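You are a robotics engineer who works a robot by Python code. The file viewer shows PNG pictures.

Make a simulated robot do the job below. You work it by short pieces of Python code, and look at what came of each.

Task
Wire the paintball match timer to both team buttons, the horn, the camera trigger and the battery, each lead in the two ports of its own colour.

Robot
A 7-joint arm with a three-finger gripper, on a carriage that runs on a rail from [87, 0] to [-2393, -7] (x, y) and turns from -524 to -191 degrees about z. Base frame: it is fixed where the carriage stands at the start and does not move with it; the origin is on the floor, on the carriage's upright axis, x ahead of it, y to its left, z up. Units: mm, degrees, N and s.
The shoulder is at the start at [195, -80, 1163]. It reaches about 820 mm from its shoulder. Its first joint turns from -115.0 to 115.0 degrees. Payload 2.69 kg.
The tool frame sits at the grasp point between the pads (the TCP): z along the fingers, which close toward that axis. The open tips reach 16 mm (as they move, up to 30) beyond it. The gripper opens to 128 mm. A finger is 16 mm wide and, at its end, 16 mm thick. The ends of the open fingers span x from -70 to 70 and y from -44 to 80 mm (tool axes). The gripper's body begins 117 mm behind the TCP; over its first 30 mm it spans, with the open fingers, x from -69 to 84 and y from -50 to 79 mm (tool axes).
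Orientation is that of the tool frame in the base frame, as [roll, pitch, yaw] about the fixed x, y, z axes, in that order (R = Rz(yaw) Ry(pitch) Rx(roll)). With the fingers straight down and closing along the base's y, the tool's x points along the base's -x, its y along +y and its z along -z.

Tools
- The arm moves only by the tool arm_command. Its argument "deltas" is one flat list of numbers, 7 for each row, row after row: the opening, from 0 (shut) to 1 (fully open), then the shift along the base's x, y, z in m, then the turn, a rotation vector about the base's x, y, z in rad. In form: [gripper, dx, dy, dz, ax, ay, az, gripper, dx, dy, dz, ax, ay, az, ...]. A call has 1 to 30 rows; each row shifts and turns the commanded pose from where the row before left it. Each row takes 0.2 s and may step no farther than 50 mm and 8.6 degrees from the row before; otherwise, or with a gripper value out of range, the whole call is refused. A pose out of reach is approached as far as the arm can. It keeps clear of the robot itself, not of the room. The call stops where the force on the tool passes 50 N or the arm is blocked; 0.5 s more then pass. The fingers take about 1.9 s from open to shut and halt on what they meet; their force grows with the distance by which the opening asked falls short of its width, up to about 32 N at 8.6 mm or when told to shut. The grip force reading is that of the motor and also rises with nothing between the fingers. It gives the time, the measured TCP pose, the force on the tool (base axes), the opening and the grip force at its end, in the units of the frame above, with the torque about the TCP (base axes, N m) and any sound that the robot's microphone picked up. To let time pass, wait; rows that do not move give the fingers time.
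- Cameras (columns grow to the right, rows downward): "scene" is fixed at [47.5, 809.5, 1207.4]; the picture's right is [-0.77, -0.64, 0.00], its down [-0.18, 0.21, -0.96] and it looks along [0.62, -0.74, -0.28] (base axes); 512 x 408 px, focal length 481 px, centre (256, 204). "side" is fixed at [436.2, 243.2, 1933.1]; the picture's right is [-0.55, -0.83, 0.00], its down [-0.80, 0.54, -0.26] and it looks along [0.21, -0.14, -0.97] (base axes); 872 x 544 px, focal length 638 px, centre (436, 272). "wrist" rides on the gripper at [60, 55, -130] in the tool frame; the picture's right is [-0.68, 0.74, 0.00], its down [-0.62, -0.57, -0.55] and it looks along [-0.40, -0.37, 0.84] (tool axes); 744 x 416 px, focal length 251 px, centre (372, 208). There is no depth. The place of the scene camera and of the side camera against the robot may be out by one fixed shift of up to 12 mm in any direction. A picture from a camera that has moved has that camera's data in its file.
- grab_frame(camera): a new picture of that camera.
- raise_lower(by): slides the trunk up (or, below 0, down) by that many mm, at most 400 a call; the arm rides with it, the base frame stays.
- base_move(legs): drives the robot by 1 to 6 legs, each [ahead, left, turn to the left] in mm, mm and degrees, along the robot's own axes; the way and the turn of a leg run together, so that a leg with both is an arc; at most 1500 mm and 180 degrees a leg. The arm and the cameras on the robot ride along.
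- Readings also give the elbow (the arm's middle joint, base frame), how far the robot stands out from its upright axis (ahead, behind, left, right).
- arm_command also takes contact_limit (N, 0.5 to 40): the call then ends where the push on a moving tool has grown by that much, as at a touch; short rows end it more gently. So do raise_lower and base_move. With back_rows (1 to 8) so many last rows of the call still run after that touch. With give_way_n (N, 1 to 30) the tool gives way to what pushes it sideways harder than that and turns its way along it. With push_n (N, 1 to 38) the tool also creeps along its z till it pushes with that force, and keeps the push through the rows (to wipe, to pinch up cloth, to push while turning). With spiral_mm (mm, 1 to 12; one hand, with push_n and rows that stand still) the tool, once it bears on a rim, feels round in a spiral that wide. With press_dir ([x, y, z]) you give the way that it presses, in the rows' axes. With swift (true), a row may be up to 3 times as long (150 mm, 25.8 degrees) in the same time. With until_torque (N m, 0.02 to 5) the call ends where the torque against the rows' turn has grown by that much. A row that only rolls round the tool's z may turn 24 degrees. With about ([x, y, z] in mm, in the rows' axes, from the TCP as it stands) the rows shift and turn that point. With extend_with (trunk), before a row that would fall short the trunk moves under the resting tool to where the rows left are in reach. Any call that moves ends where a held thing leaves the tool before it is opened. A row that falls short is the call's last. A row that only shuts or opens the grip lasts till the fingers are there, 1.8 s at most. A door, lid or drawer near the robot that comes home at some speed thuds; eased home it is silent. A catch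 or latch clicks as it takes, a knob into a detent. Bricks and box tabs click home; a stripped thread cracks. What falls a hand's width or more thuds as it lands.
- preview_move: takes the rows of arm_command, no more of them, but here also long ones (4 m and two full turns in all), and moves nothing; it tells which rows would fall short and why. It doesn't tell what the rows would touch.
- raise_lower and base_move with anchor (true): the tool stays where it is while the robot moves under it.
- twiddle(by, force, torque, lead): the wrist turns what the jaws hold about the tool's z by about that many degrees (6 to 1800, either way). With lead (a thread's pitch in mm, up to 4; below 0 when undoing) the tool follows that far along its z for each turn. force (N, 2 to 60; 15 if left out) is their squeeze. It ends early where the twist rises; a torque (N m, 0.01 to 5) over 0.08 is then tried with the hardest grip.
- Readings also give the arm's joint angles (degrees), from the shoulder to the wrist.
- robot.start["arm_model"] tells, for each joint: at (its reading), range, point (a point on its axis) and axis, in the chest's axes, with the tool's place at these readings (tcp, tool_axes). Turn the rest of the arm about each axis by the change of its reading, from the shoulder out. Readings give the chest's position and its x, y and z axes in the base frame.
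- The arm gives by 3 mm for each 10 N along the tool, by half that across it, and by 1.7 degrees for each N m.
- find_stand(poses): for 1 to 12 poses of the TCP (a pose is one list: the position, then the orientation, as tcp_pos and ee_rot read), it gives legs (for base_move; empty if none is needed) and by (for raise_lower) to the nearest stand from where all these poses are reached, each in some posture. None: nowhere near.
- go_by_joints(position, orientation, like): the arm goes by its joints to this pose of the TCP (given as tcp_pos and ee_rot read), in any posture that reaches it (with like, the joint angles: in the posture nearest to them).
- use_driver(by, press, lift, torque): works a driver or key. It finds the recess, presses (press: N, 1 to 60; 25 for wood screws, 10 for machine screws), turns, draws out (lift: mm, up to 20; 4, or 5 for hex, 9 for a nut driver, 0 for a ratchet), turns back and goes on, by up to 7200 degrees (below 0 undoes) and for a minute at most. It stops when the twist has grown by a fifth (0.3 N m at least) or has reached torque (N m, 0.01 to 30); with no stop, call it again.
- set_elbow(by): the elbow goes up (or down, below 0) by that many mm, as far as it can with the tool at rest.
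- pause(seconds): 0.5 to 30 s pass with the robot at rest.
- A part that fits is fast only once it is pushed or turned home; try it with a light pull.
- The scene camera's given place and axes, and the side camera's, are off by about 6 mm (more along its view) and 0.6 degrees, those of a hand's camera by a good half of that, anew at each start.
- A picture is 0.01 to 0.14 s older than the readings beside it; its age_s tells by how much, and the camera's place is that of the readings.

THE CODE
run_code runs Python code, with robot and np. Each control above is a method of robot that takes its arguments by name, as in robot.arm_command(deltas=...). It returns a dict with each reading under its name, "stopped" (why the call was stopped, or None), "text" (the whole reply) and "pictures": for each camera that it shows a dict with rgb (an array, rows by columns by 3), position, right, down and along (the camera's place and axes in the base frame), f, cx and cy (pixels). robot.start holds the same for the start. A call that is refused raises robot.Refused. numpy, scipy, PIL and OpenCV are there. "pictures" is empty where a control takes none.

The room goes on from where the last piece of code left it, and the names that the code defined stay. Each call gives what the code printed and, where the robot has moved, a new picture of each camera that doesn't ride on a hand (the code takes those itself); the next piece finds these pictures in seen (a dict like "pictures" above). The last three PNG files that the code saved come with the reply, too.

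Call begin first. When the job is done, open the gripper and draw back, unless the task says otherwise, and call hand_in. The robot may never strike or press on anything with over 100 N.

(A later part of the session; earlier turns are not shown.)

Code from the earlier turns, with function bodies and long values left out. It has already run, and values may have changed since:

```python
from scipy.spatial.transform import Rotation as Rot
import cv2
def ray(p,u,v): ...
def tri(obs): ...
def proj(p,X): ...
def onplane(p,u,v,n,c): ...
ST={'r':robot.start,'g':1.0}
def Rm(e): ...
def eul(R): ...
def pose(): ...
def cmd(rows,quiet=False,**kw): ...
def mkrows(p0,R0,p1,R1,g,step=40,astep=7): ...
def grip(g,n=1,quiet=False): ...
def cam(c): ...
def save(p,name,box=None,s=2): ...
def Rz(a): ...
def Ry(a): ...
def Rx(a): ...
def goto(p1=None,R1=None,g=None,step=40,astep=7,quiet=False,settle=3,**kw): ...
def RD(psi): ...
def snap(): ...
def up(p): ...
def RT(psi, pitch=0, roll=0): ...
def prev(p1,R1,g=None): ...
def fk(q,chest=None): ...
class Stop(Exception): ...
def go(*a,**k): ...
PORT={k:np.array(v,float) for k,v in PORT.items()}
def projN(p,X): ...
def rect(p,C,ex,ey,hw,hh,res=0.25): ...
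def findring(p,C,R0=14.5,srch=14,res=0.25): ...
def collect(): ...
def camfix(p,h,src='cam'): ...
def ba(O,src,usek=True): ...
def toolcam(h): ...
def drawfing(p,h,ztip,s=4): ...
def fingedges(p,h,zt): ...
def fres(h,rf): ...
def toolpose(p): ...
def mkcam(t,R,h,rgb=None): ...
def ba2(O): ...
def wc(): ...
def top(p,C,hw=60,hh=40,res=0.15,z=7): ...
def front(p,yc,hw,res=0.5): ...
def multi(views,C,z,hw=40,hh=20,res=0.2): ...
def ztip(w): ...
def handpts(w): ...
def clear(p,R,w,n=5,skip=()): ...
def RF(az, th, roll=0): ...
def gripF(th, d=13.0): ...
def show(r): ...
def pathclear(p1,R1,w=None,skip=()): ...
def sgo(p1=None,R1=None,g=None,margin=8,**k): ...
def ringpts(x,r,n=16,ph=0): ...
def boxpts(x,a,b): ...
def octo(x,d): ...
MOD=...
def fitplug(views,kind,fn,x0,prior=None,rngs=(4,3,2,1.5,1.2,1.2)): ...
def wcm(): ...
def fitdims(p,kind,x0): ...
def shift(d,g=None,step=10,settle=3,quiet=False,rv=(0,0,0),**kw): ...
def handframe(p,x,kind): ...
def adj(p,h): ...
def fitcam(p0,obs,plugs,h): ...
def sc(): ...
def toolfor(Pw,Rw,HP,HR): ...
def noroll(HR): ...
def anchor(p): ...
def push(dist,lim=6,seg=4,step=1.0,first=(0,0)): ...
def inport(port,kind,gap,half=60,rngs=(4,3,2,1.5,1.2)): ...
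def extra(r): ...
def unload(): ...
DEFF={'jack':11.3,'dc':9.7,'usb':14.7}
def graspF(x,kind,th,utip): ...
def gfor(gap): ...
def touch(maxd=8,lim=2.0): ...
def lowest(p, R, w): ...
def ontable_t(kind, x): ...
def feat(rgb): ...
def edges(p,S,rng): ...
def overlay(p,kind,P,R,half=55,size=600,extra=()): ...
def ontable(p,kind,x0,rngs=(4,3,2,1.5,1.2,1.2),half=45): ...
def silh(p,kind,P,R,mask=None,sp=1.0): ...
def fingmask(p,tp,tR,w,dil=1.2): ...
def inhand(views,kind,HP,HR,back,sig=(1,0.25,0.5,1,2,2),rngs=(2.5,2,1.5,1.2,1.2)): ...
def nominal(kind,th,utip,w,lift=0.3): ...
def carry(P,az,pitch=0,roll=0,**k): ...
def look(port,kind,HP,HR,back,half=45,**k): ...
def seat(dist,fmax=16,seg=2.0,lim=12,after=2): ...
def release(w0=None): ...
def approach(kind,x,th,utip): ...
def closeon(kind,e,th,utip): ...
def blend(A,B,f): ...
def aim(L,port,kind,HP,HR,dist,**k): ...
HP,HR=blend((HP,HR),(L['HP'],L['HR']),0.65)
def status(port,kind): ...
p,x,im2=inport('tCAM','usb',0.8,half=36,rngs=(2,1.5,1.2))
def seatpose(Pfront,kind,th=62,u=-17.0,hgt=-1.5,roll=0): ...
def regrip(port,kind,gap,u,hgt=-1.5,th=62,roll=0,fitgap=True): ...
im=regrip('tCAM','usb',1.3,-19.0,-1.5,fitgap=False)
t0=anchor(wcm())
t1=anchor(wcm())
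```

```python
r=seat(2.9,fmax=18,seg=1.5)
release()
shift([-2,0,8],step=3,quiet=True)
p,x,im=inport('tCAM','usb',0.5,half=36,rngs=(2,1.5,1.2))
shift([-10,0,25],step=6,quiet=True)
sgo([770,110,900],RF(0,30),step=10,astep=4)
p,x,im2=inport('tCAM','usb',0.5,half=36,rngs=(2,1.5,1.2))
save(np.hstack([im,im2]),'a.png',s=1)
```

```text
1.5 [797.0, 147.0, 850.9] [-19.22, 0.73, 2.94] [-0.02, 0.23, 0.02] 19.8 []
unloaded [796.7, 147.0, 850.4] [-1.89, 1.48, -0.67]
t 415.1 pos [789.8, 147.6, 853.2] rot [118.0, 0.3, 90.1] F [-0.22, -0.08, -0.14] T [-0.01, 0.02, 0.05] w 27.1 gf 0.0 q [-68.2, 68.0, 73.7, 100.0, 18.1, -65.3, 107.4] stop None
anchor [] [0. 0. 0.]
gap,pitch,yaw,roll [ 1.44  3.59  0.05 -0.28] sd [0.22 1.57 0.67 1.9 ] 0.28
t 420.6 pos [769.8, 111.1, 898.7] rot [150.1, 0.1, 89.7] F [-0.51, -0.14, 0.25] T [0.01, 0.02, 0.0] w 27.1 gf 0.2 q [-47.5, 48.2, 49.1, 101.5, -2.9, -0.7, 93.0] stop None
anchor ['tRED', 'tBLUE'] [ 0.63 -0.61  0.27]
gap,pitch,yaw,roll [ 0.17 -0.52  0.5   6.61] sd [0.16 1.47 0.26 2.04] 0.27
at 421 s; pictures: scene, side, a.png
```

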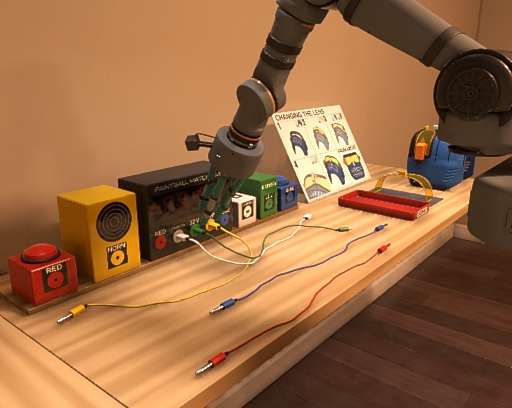

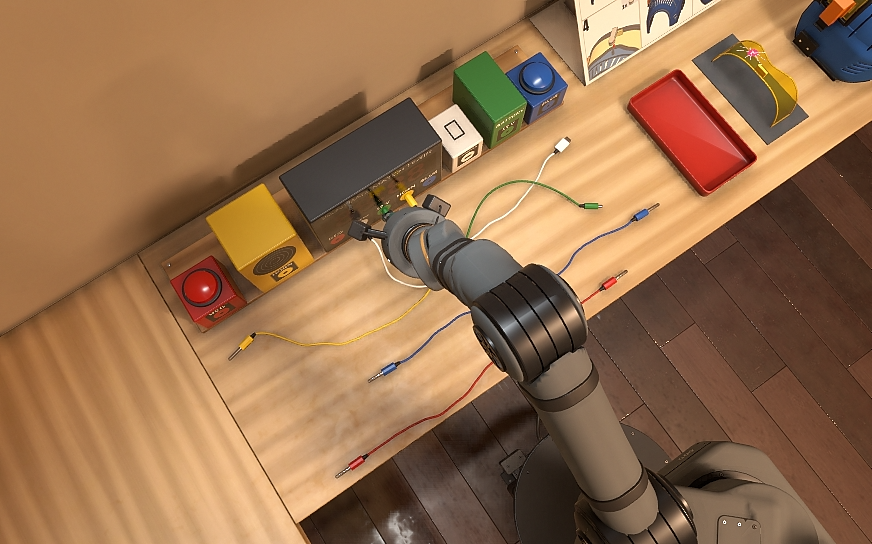

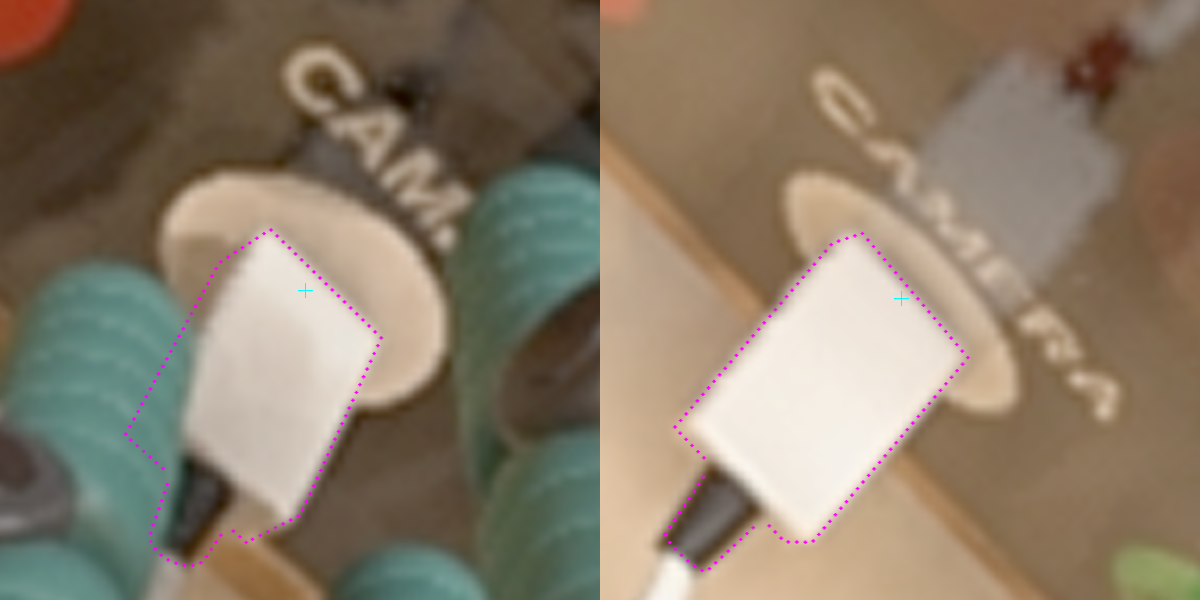

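```python
sgo([700,130,920],RF(20,45),step=20,astep=4,quiet=True)
sgo([640,190,890],RF(60,48),step=20,astep=4,quiet=True)
x=np.array([595.3,259.6,87.5]);pg,Rg=graspF(x,'jack',48,-20.8);print(pg,gfor(18))
sgo(pg+[0,-10,35],Rg,g=gfor(18),step=20,astep=4)
p,x,x_,im,e=approach('jack',x,48,-20.8);save(im,'a.png',s=0.9)
```

```text
[593.74 223.8  811.27] 0.18171733050698868
t 427.7 pos [595.7, 212.3, 846.6] rot [131.6, 0.2, 178.0] F [0.31, 0.14, -0.21] T [0.0, 0.02, 0.02] w 23.3 gf 0.0 q [-13.7, 20.1, 63.1, 119.1, -77.2, -56.2, 101.8] stop None
on table [595.03 259.62  86.8 ] [0.11 0.24 0.49] 0.1
on table [595.36 259.05  86.74] [0.08 0.22 0.32] 0.07
touch True [590.3, 224.0, 811.9] [-0.31, 0.36, 0.15]
dz 1.0
err by earlier fit (plug axes) [-0.53 -1.81 -2.06]
on table [594.56 260.03  86.97] [0.1  0.21 0.29] 0.18
err (plug axes) [ 0.22 -1.08 -2.06]
at 434 s; pictures: scene, side, a.png
```

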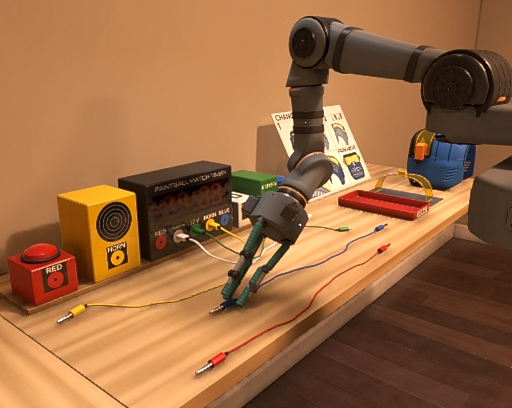

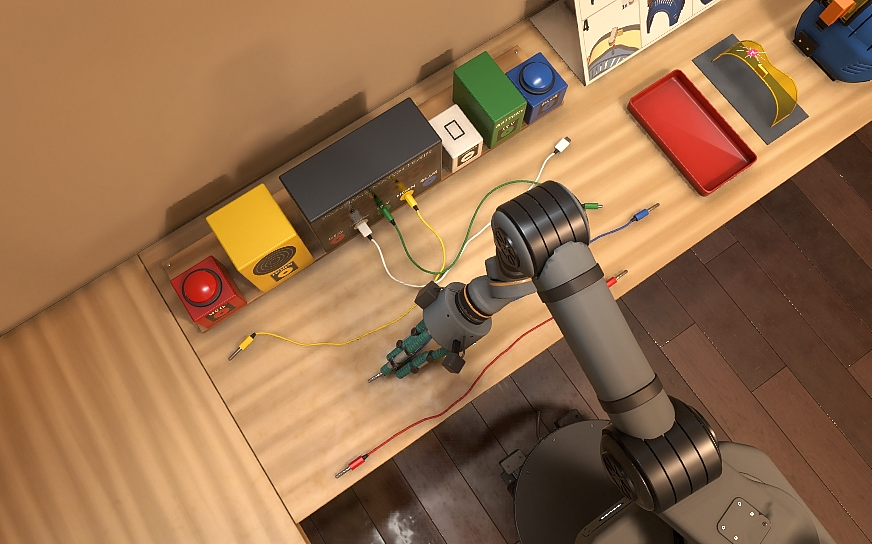

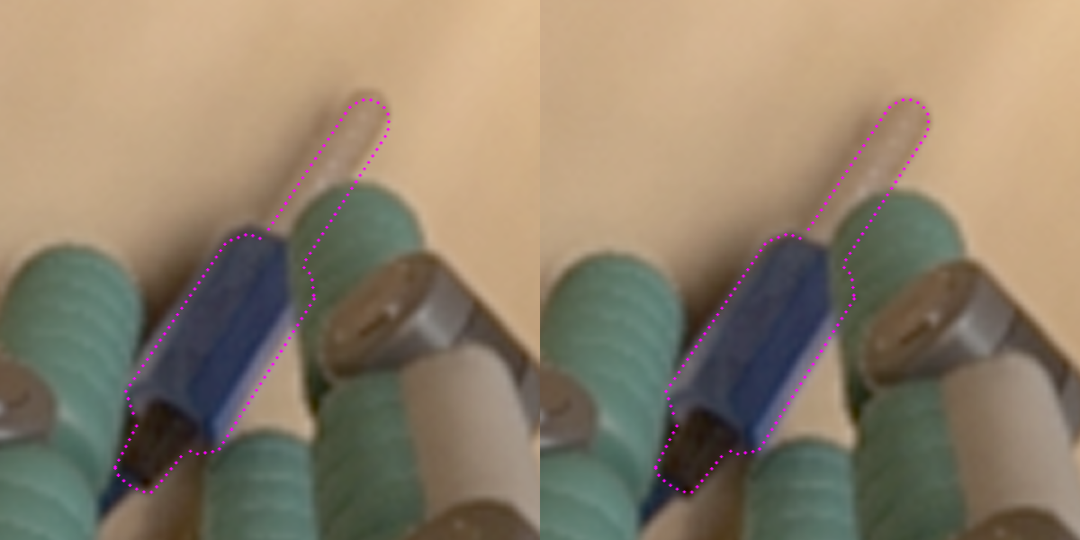

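```python
nom,fit,im=closeon('jack',e*[1,0.6,0],48,-20.8);save(im,'a.png',s=0.8)
HP,HR=blend(nom,fit,0.8)
assert 14<ST['r']['gripper_width']<17
carry([620,200,850],70,quiet=True)
carry([690,110,875],35,quiet=True)
carry([750,20,870],8,quiet=True)
carry([775,-3,850],0,quiet=True)
carry(PORT['tBLUE']-[30+14,0,0],0,step=8)
L=look('tBLUE','jack',HP,HR,22.5);save(L['im'],'b.png',s=0.9)
```

```text
touch True [592.3, 224.0, 811.6] [0.25, 0.34, 0.49]
t 444.5 pos [592.2, 223.2, 812.1] rot [132.1, -0.1, 176.7] F [-0.04, 0.08, -0.07] T [0.01, -0.01, -0.01] w 15.6 gf 31.9 q [-15.6, 20.8, 69.6, 116.2, -71.8, -56.1, 97.4] stop None
in hand d [ 0.21  0.55 -0.21 -0.02 -0.46  0.4 ] sd [0.38 0.22 0.41 0.62 0.61 0.38] 0.13
t 447.2 pos [592.9, 223.5, 831.7] rot [132.1, -0.2, 176.6] F [0.01, 0.02, 0.21] T [-0.02, 0.02, -0.02] w 15.6 gf 31.9 q [-15.2, 20.2, 65.4, 119.1, -72.8, -56.0, 99.1] stop None
t 459.7 pos [756.1, -1.5, 854.7] rot [132.5, 0.3, 89.7] F [-0.16, 0.15, -0.22] T [0.02, 0.01, 0.04] w 15.6 gf 31.4 q [-31.6, 48.1, 58.8, 123.5, 0.1, -58.1, 104.2] stop None
anchor ['tBLUE'] [0.03 0.01 0.02]
in hand d [ 0.82 -0.47 -0.91 -0.21  1.14  0.12] sd [0.46 0.29 0.68 1.26 0.82 0.39] 0.27
tip-port [-13.31   0.38  -2.04] (unfitted [-14.11   0.75  -0.09] ) rpy [-0.58  1.28  0.11]
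at 461 s; pictures: scene, side, a.png, b.png
```

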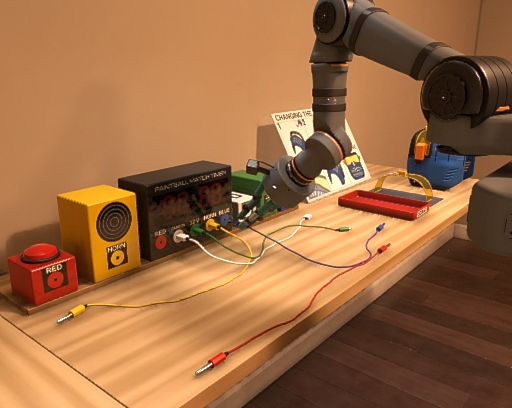

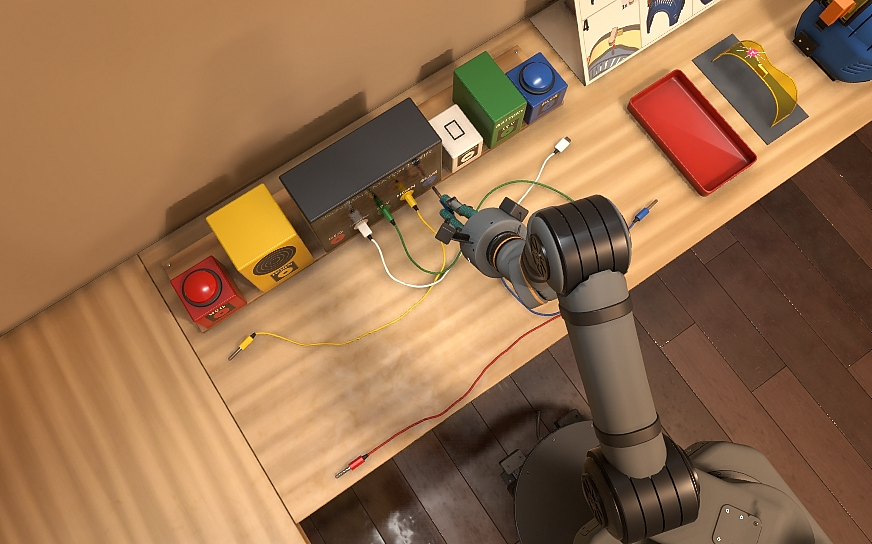

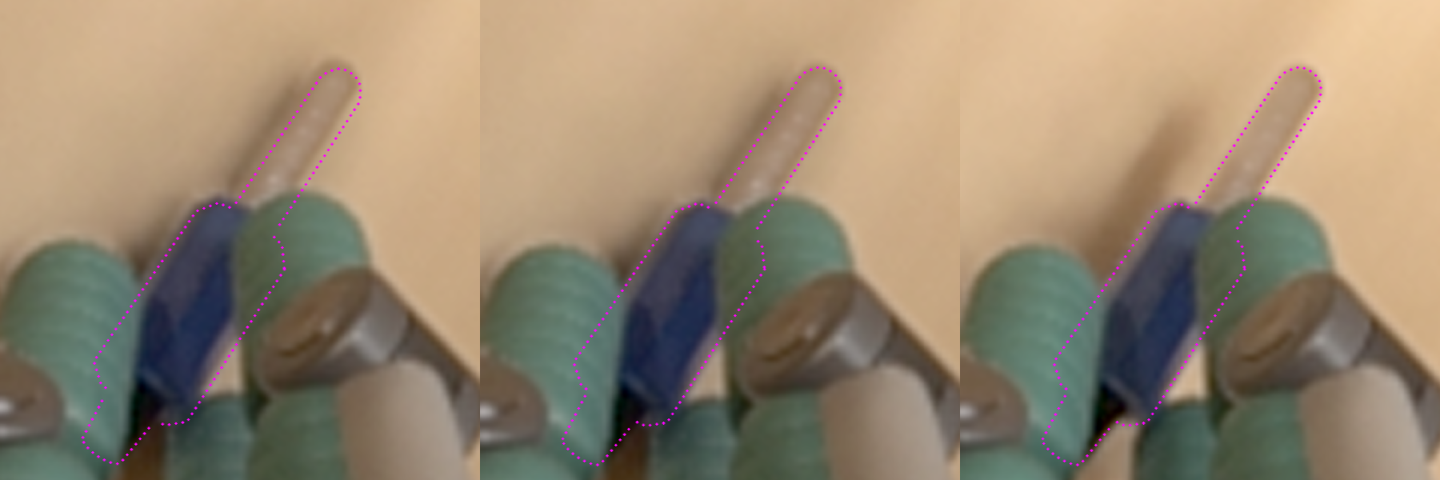

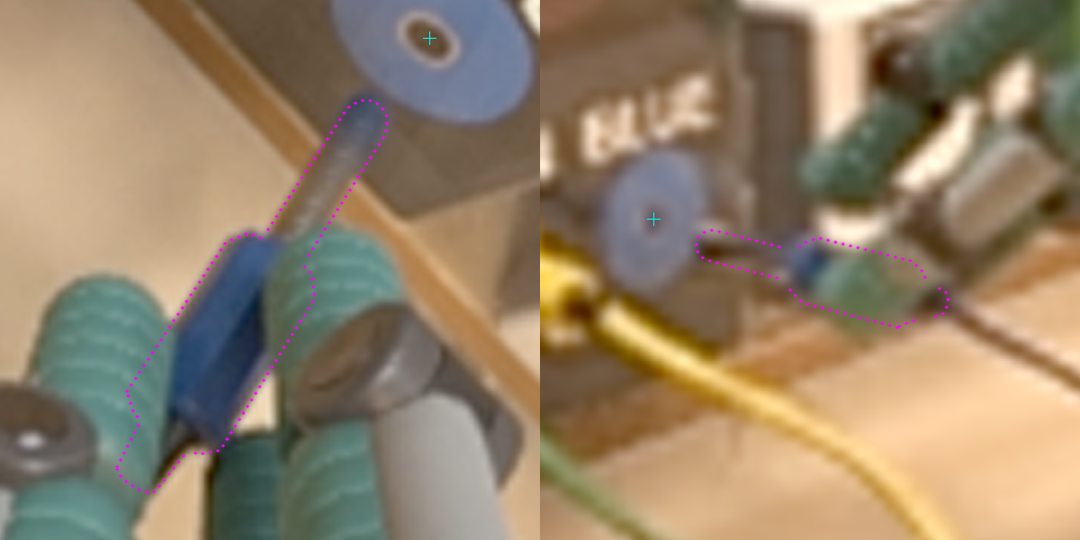

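```python
HP,HR=blend((HP,HR),(L['HP'],L['HR']),0.5)
aim(L,'tBLUE','jack',HP,HR,3.5)
L=look('tBLUE','jack',HP,HR,22.5,half=50);save(L['im'],'a.png',s=0.9)
```

```text
move [ 9.91 -0.7   0.24] [ 0.47 -0.71 -0.06]
anchor [] [0. 0. 0.]
in hand d [ 0.99 -0.22 -0.16 -0.29 -0.27  0.35] sd [0.33 0.21 0.46 1.28 0.73 0.33] 0.21
tip-port [-2.49 -0.2  -1.38] (unfitted [-3.47 -0.29 -1.47] ) rpy [-0.15 -0.32  0.34]
at 466 s; pictures: scene, side, a.png
```

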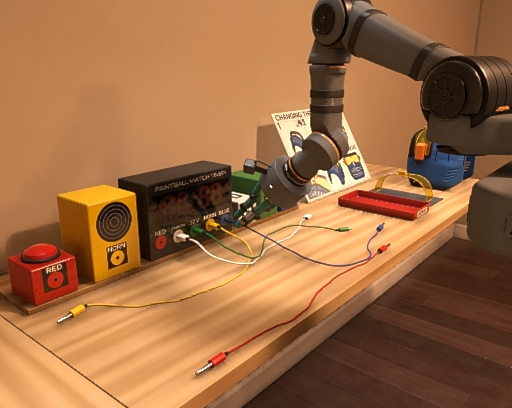

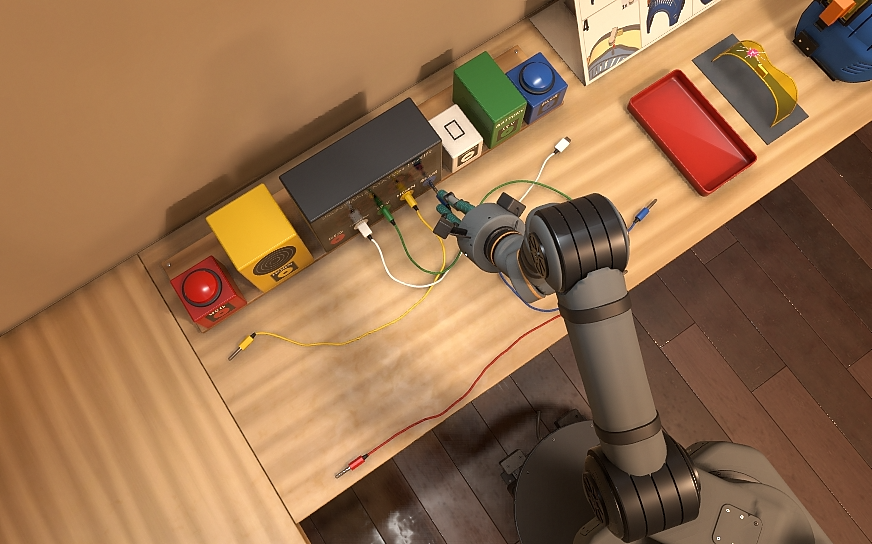

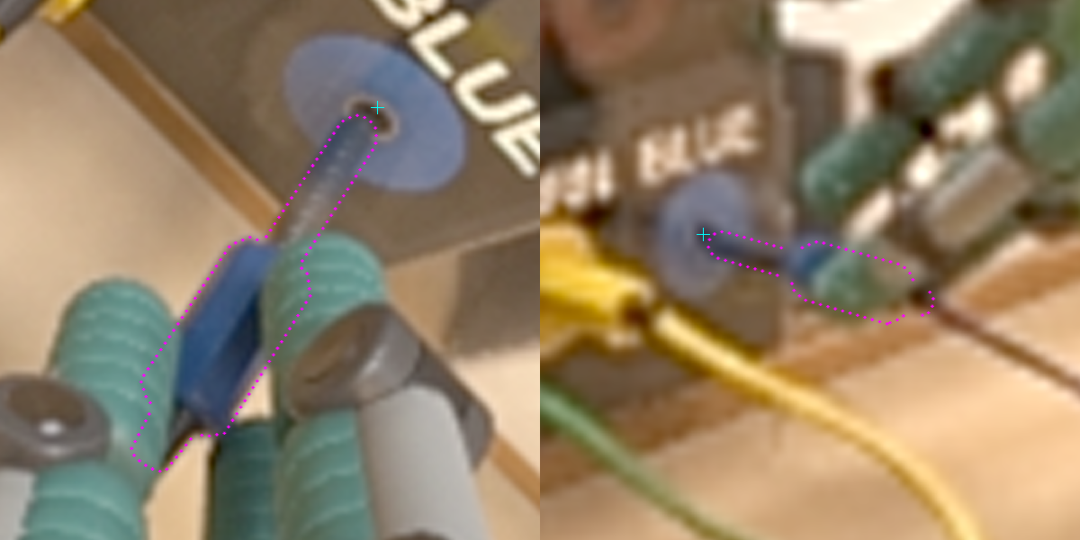

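```python
r=push(8,lim=5,seg=2,first=(0.1,0.8))
F=r.get('mean force')
if not r['stopped'] and F[0]>-3:
    r=seat(14,fmax=12,seg=3)
save(status('tBLUE','jack'),'a.png',s=0.8)
```

```text
2 [768.8, -4.8, 855.1] [-0.28, -0.49, -0.15] [0.01, -0.03, 0.0] 15.6 []
4 [771.3, -3.8, 854.6] [-0.86, 1.18, 0.2] [0.04, 0.0, 0.13] 15.6 []
6 [772.7, -3.5, 854.9] [-0.82, 1.55, 1.38] [0.05, -0.07, 0.11] 15.6 []
8 [775.2, -3.3, 853.6] [-0.56, 0.62, 1.17] [-0.02, -0.07, 0.05] 15.6 []
3 [778.8, -3.6, 854.7] [-0.56, 0.96, -0.1] [-0.01, 0.07, 0.03] 15.6 []
6 [779.7, -3.0, 854.8] [-3.63, 1.21, 0.2] [0.02, 0.05, 0.08] 15.6 []
9 [781.8, -3.9, 854.4] [-3.83, 1.24, 0.13] [0.03, 0.05, 0.07] 15.6 []
12 [785.5, -3.9, 854.2] [-3.67, -0.06, 1.33] [-0.03, 0.04, -0.02] 15.6 []
15 [787.1, -4.0, 855.1] [-7.01, -0.04, 1.15] [-0.03, 0.15, 0.01] 15.6 []
anchor ['tBLUE'] [0.31 0.17 0.14]
front-port [-12.74  -0.31  -0.32] [(np.float64(12.7), 'fA', 'timer')]
at 483 s; pictures: scene, side, a.png
```

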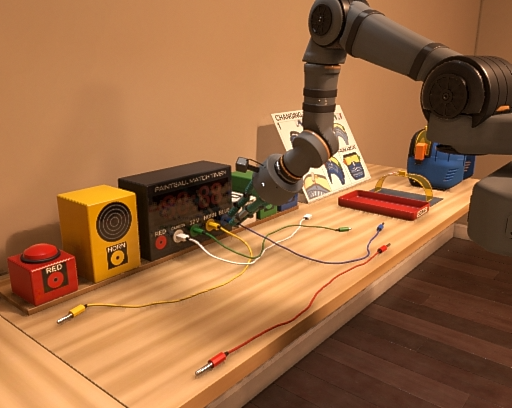

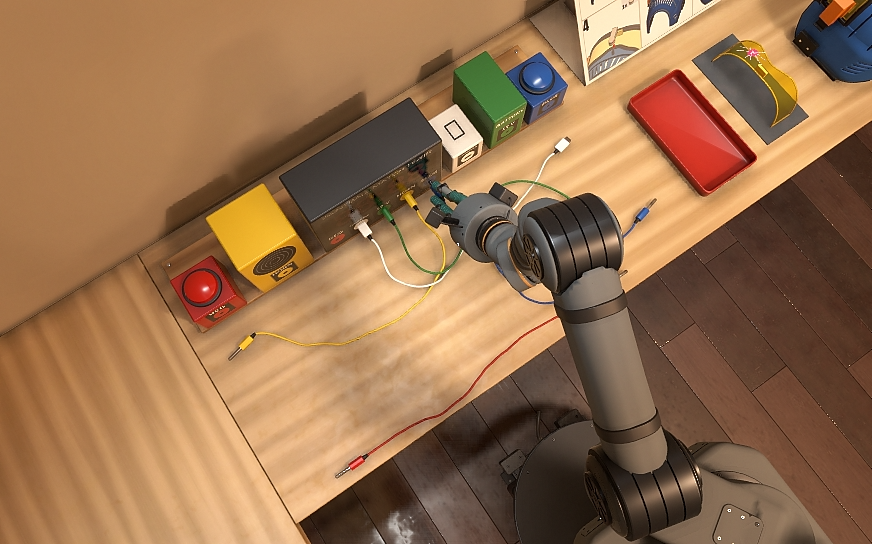

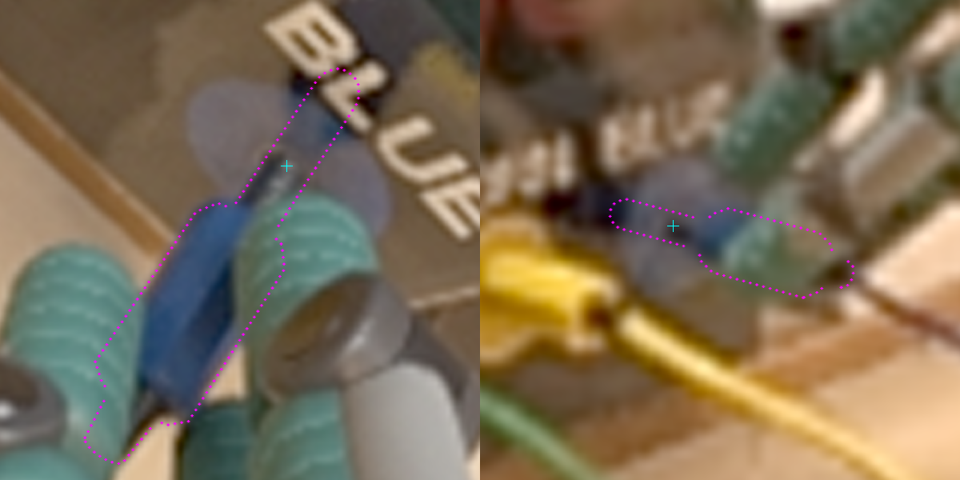

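```python
r=seat(20,fmax=16,seg=2,after=3)
save(status('tBLUE','jack'),'a.png',s=0.8)
```

```text
2 [787.5, -3.9, 855.1] [-8.86, 0.07, 0.92] [-0.04, 0.13, -0.02] 15.6 []
4 [787.6, -3.8, 854.5] [-11.4, 0.22, 2.75] [0.0, 0.21, -0.04] 15.6 []
6 [790.0, -1.1, 854.9] [-13.1, 1.2, 1.18] [0.04, 0.33, 0.06] 15.6 []
8 [792.0, -2.4, 853.5] [-11.08, 1.17, 1.77] [0.06, 0.24, 0.07] 15.6 []
10 [794.0, -3.3, 855.3] [-11.09, 1.33, 1.74] [0.02, 0.26, 0.06] 15.6 []
12 [795.1, -2.8, 854.7] [-11.25, 1.12, 3.34] [0.01, 0.19, 0.02] 15.6 []
14 [798.6, -2.3, 854.0] [-12.05, 1.49, 2.86] [0.02, 0.23, 0.07] 15.6 ['heard: snap']
16 [798.7, -2.4, 854.1] [-14.33, 2.57, 4.05] [0.07, 0.24, 0.04] 15.6 []
18 [798.9, -2.3, 854.3] [-17.77, 2.18, 3.18] [0.06, 0.35, 0.03] 15.6 []
anchor [] [0. 0. 0.]
front-port [-1.74  0.34 -1.81] [(np.float64(1.4), 'fA', 'timer')]
at 498 s; pictures: scene, side, a.png
```

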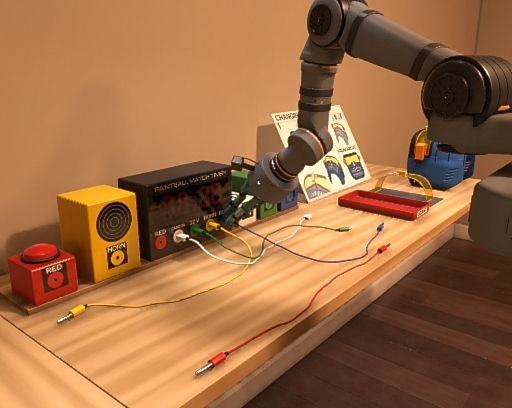

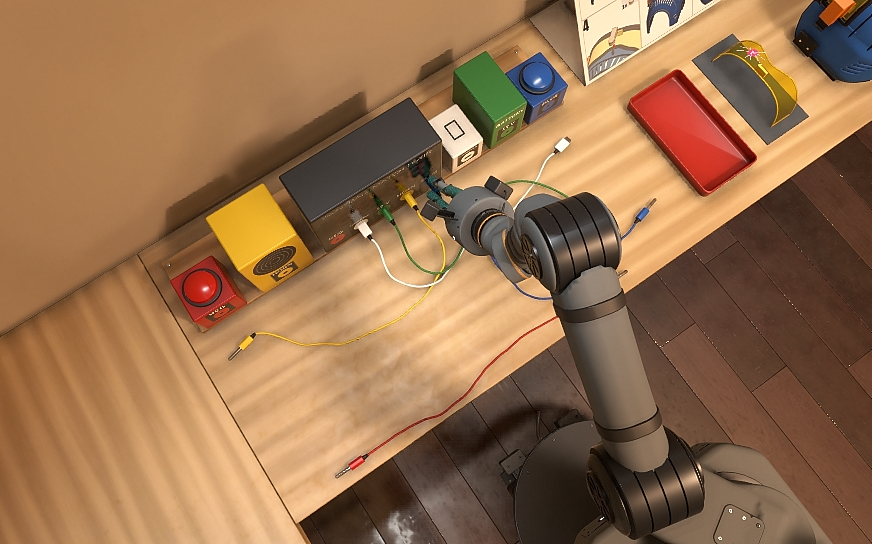

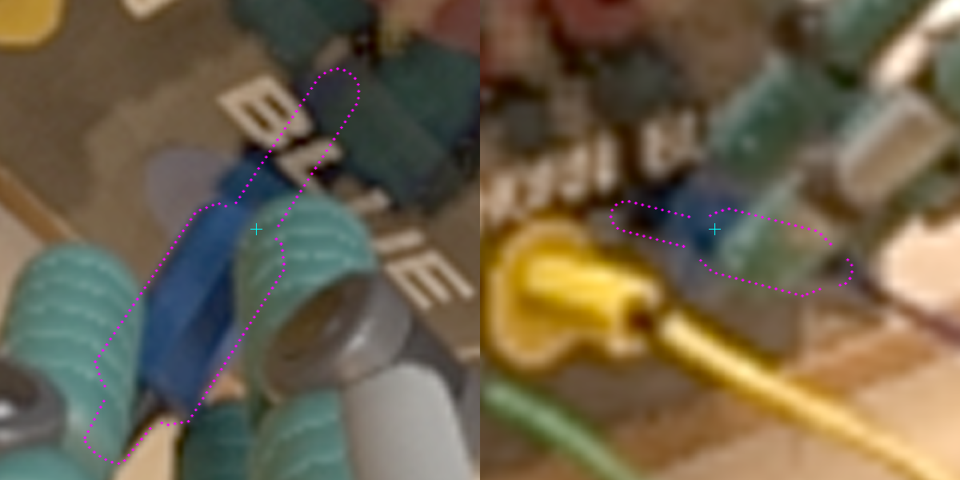

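```python
release()
shift([-6,0,25],step=5,quiet=True)
sgo([772,-40,895],RF(0,28),step=10,astep=4,margin=5)
p,x,im=inport('tBLUE','jack',0.5,half=36,rngs=(2,1.5,1.2))
p,x,im2=inport('tHORN','jack',0.5,half=45,rngs=(2,1.5,1.2))
save(np.hstack([im,im2]),'a.png',s=0.8)
```

```text
unloaded [798.5, -2.1, 854.1] [-0.3, 0.42, 0.07]
t 508.9 pos [789.8, -3.5, 857.3] rot [131.8, -0.2, 89.6] F [-0.33, 0.21, -0.08] T [-0.03, 0.01, -0.01] w 23.3 gf 0.1 q [-29.2, 43.9, 59.5, 116.8, -1.5, -52.0, 105.1] stop None
t 512.8 pos [771.7, -40.8, 894.7] rot [151.8, 0.0, 89.8] F [-0.35, -0.08, -0.06] T [-0.01, 0.01, 0.03] w 23.3 gf 0.0 q [-6.0, 15.1, 45.5, 112.5, -33.3, -8.3, 119.3] stop None
anchor ['tHORN', 'tBLUE', 'pCAM', 'pBAT'] [-0.03  0.43  0.01]
gap,pitch,yaw,roll [ 0.45  0.32  1.32 -8.6 ] sd [0.16 1.15 0.21 1.37] 0.21
anchor ['tHORN', 'tBLUE', 'pCAM', 'pBAT'] [-0.03  0.42  0.  ]
gap,pitch,yaw,roll [  0.45   0.46  -0.24 -12.94] sd [0.15 1.29 0.21 6.78] 0.25
at 513 s; pictures: scene, side, a.png
```

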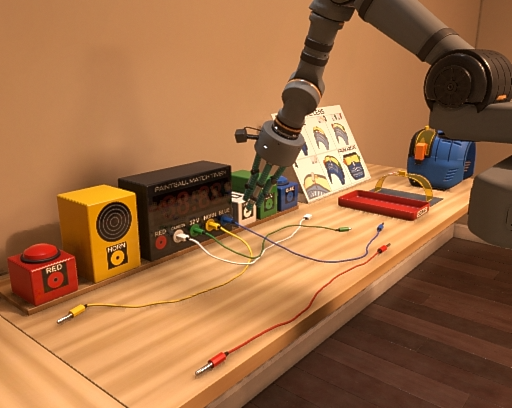

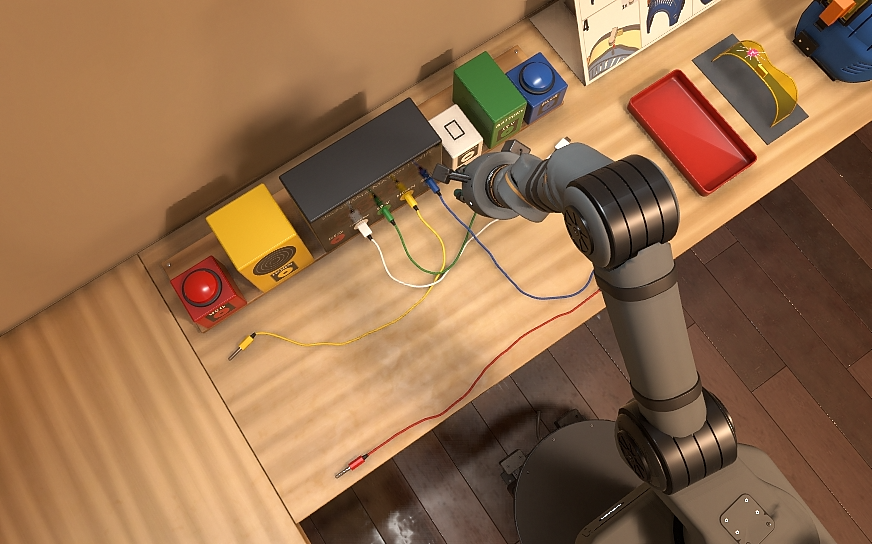

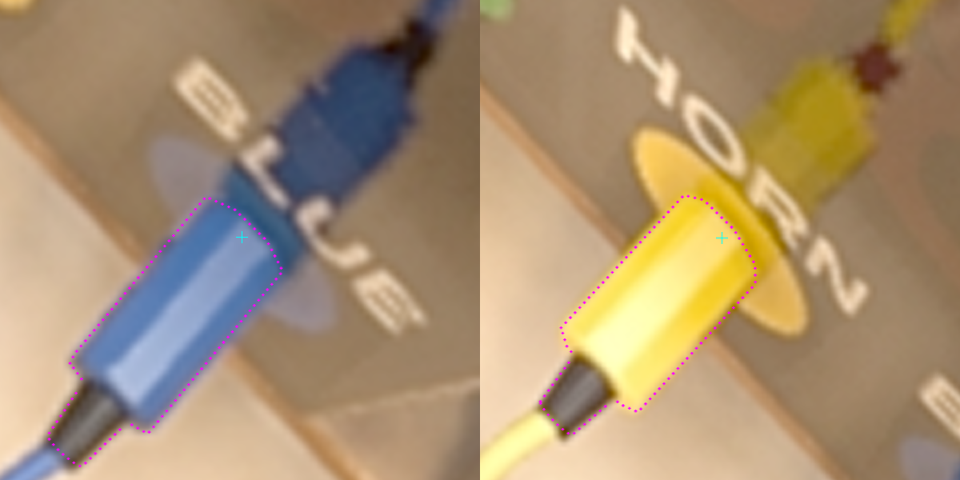

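```python
sgo([760,-130,900],RF(-25,40),step=20,astep=4)
p=wcm();C=np.array([770,-275,786.]);im=rect(p,C,[0,-1,0],[-1,0,0],60,60,0.2)
x,im2=ontable(p,'usb',[773,-280,-75],rngs=(5,4,3,2,1.5,1.2))
save(np.hstack([cv2.resize(im,(600,600)),im2]),'a.png',s=0.8)
pg,Rg=graspF(x,'usb',50,-21.8);print(pg,clear(pg,Rg,26,6,skip=('table',)),prev(pg+[0,10,35],Rg))
```

```text
t 514.9 pos [759.9, -130.4, 898.2] rot [140.1, 0.1, 65.1] F [0.34, -0.61, -0.11] T [0.0, 0.02, 0.02] w 23.3 gf 0.2 q [-36.8, 61.0, 52.4, 107.2, 7.0, -22.5, 94.9] stop None
on table [ 771.18 -280.27  -78.83] [0.25 0.33 2.91] 0.11
[ 763.94 -243.61  812.02] [(np.float64(27.6), 'cam', 'bat'), (np.float64(33.1), 'kB', 'board'), (np.float64(35.5), 'fB', 'board'), (np.float64(39.5), 'body', 'bat'), (np.float64(39.6), 'kB', 'bat'), (np.float64(41.2), 'kB', 'blue')] every row is in reach
at 515 s; pictures: scene, side, a.png
```

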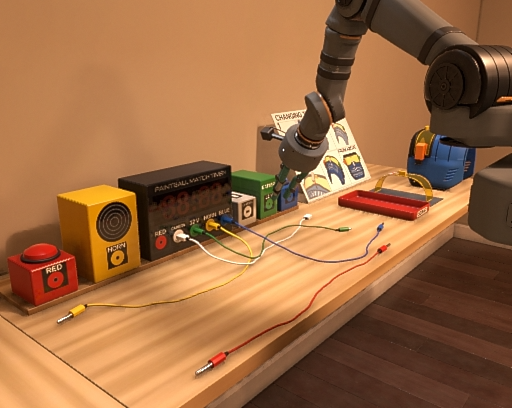

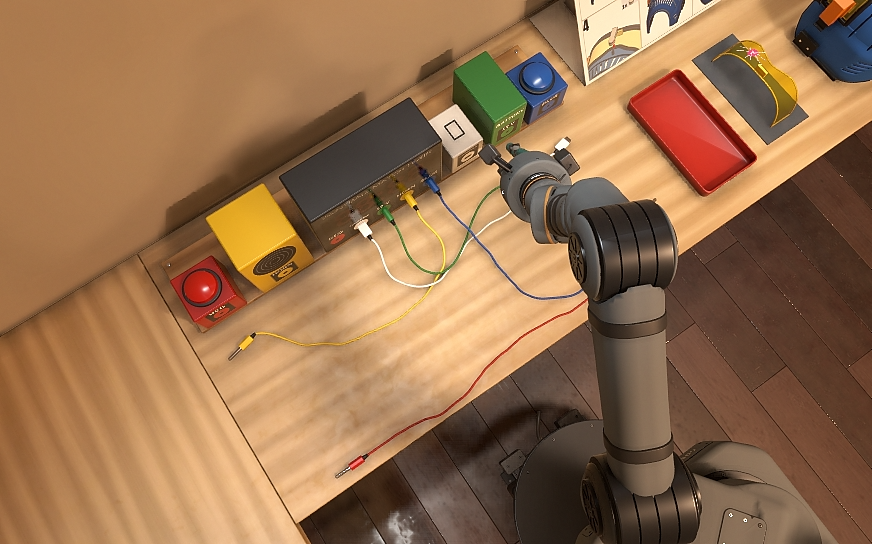

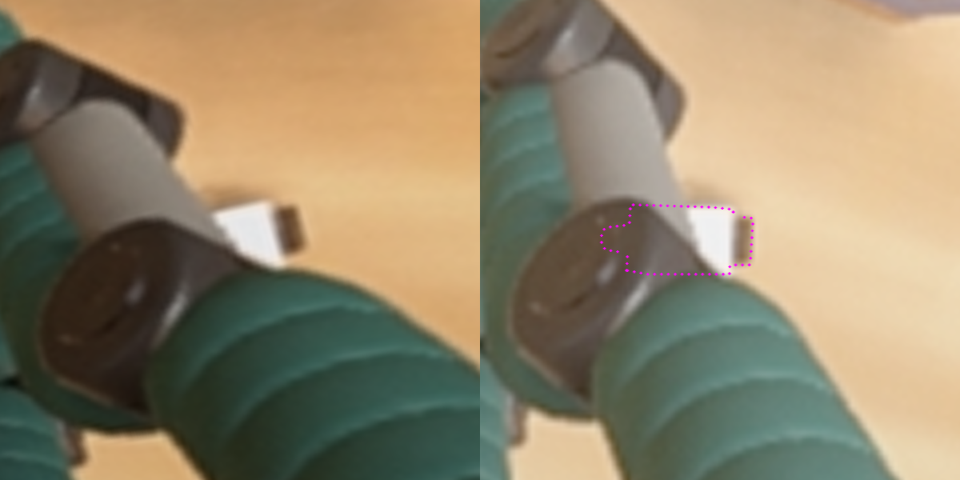

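```python
TH,UT=51.5,-21.8
pg,Rg=graspF(np.r_[x[:2],-76],'usb',TH,UT)
sgo(pg+[-12,35,40],Rg,g=gfor(21),step=20,astep=4)
p=wcm();x,im0=ontable(p,'usb',np.r_[x[:2],-76]);pg,Rg=graspF(x,'usb',TH,UT)
sgo(pg+[-3,10,33],Rg,step=20,astep=4,quiet=True)
p,x,x_,im,e=approach('usb',x,TH,UT);save(np.hstack([im0,im]),'a.png',s=0.8)
```

```text
t 518.4 pos [749.7, -208.8, 853.1] rot [128.5, -0.1, 13.9] F [0.01, 0.14, -0.01] T [-0.01, 0.0, 0.03] w 26.2 gf 0.2 q [-28.9, 38.6, 74.2, 77.5, 105.6, -53.4, 67.0] stop None
on table [ 770.95 -279.48  -76.15] [0.15 0.19 0.8 ] 0.3
on table [ 770.94 -279.4   -77.33] [0.14 0.17 0.67] 0.09
on table [ 771.52 -278.69  -76.6 ] [0.13 0.15 0.65] 0.09
touch True [763.7, -241.6, 812.5] [-0.07, 0.06, 0.51]
dz 0.84
err by earlier fit (plug axes) [ 0.64 -1.34 -1.69]
on table [ 770.55 -279.19  -79.05] [0.19 0.2  0.52] 0.34
err (plug axes) [ 0.72 -2.15 -1.69]
at 527 s; pictures: scene, side, a.png
```

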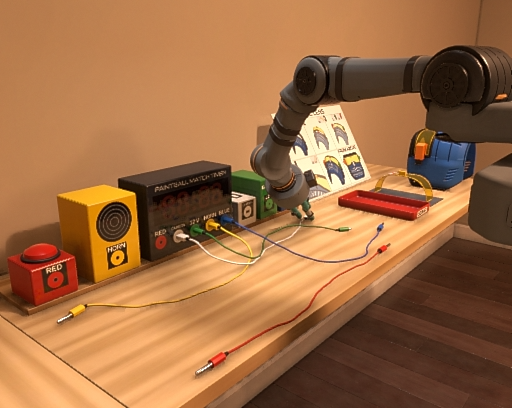

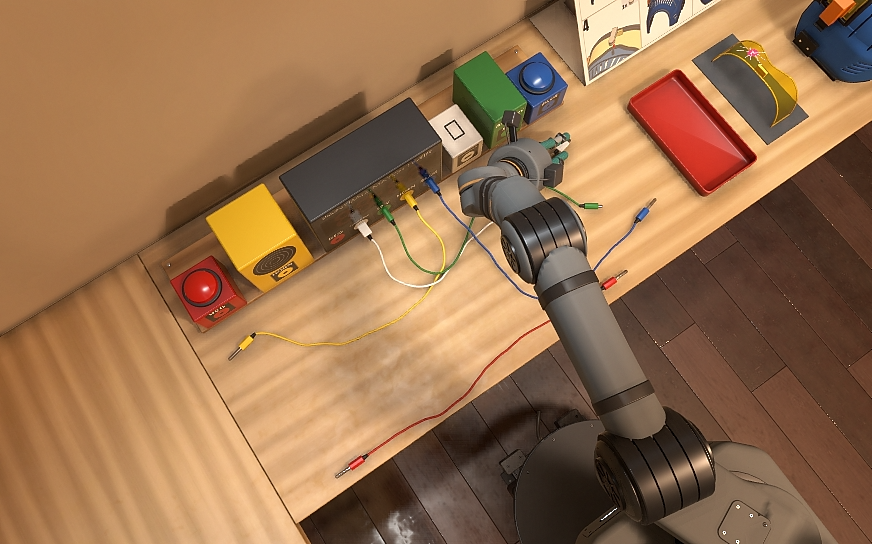

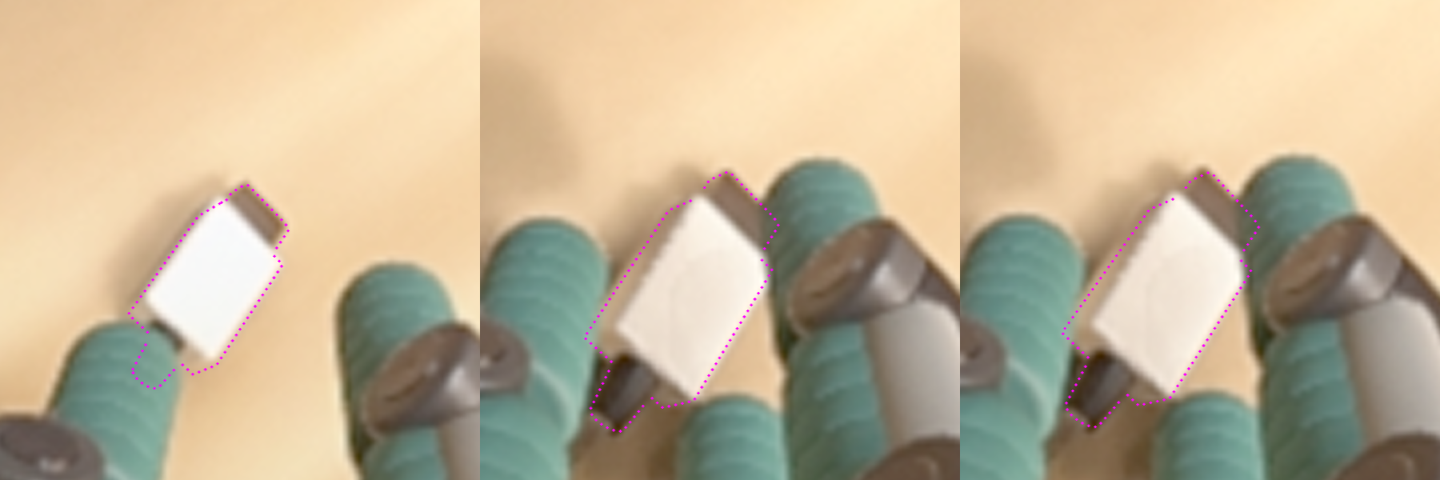

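```python
nom,fit,im=closeon('usb',Rz(x[2])@[0.4,-1.3,0],TH,UT);save(im,'a.png',s=0.8)
```

```text
touch True [762.2, -243.2, 812.4] [0.03, -0.4, 0.19]
t 536.3 pos [762.0, -242.8, 811.9] rot [128.2, 0.1, 12.9] F [0.12, -0.14, 2.43] T [-0.05, 0.0, 0.0] w 19.9 gf 32.5 q [-21.8, 33.1, 83.9, 65.5, 107.3, -53.5, 63.7] stop None
in hand d [ 0.84 -0.32 -0.04 -0.34  0.38 -3.58] sd [0.31 0.19 0.35 0.71 0.66 0.62] 0.25
t 539.0 pos [762.5, -241.8, 831.7] rot [128.4, 0.1, 12.8] F [0.39, -0.23, -0.17] T [0.0, 0.0, 0.0] w 20.2 gf 31.9 q [-22.6, 34.2, 80.1, 68.7, 107.6, -53.2, 62.8] stop None
at 540 s; pictures: scene, side, a.png
```

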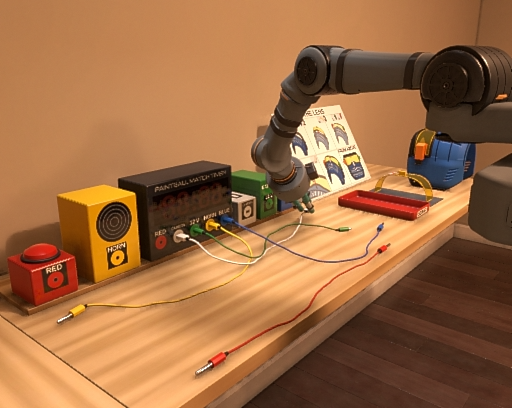

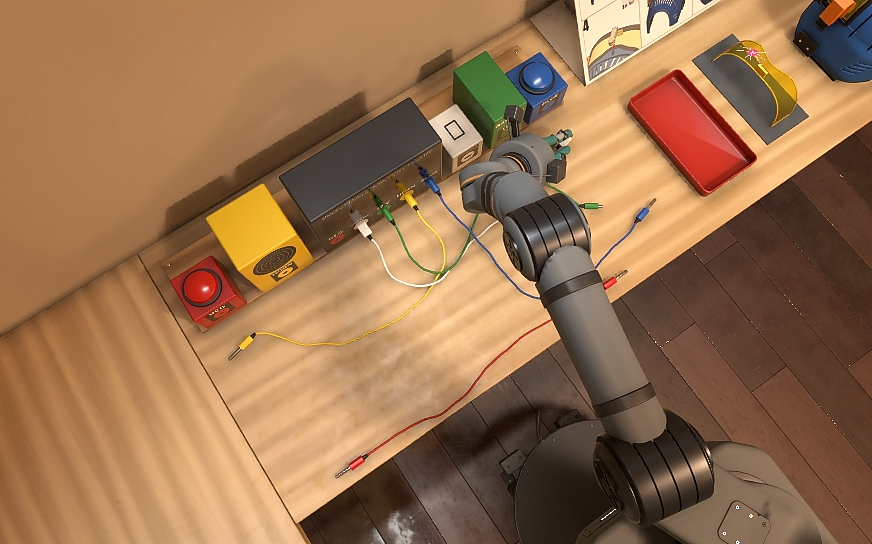

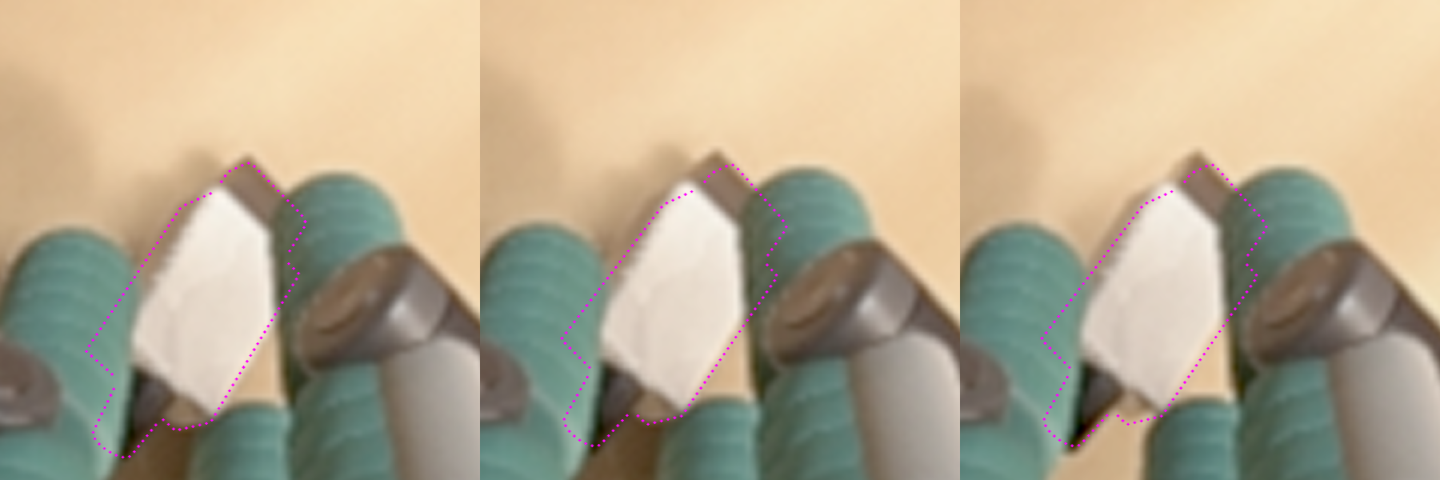

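```python
def rectpts(x0,x1,a,z): return np.array([[x,s*a,z] for x in(x0,x1) for s in(1,-1)],float)
MOD['usbt']=dict(L=25,pin=9,d=16,h=8,parts=[rectpts(-24.8,-0.2,7.7,3.9),rectpts(0.5,8.6,5.7,2.0)])
p3=wcm();HP,HR=nom;HP=HP+HR@[0.6,0.1,0]
(P1,R1),(Pw,Rw)=inhand([p3],'usbt',HP,HR,23.5,sig=(1.5,0.25,0.3,0.5,0.5,2),rngs=(1.5,1.5,1.2))
im=np.hstack([overlay(p3,'usbt',Pw,Rw,36),overlay(p3,'usb',Pw,Rw,36)]);save(im,'a.png',s=0.8)
HP,HR=blend((HP,HR),(P1,R1),0.7)
carry([780,-230,845],-55,quiet=True)
carry([785,-160,855],-25,quiet=True)
carry([790,-100,845],0,quiet=True)
carry(PORT['pCAM']-[9+12,0,0],0,step=8)
L=look('pCAM','usbt',HP,HR,23.5,rngs=(1.5,1.5,1.2));save(L['im'],'b.png',s=0.9)
```

```text
in hand d [-0.83 -0.28  0.43 -0.68 -0.47  2.2 ] sd [0.35 0.27 0.53 0.92 0.53 0.78] 0.27
t 552.1 pos [777.3, -89.1, 855.9] rot [128.9, -0.4, 88.5] F [0.22, 0.29, 0.1] T [0.03, 0.01, 0.01] w 20.2 gf 32.2 q [-33.9, 64.6, 65.6, 107.9, -18.5, -53.1, 109.0] stop None
anchor ['tBLUE', 'pCAM', 'pBAT'] [0.52 0.26 0.61]
in hand d [-0.41  0.03 -0.02 -4.88 -1.69  0.13] sd [0.34 0.26 0.53 3.63 1.36 1.14] 0.2
tip-port [-12.31   0.54   0.21] (unfitted [-11.89   0.4   -0.72] ) rpy [-4.94 -1.6   0.28]
at 553 s; pictures: scene, side, a.png, b.png
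```

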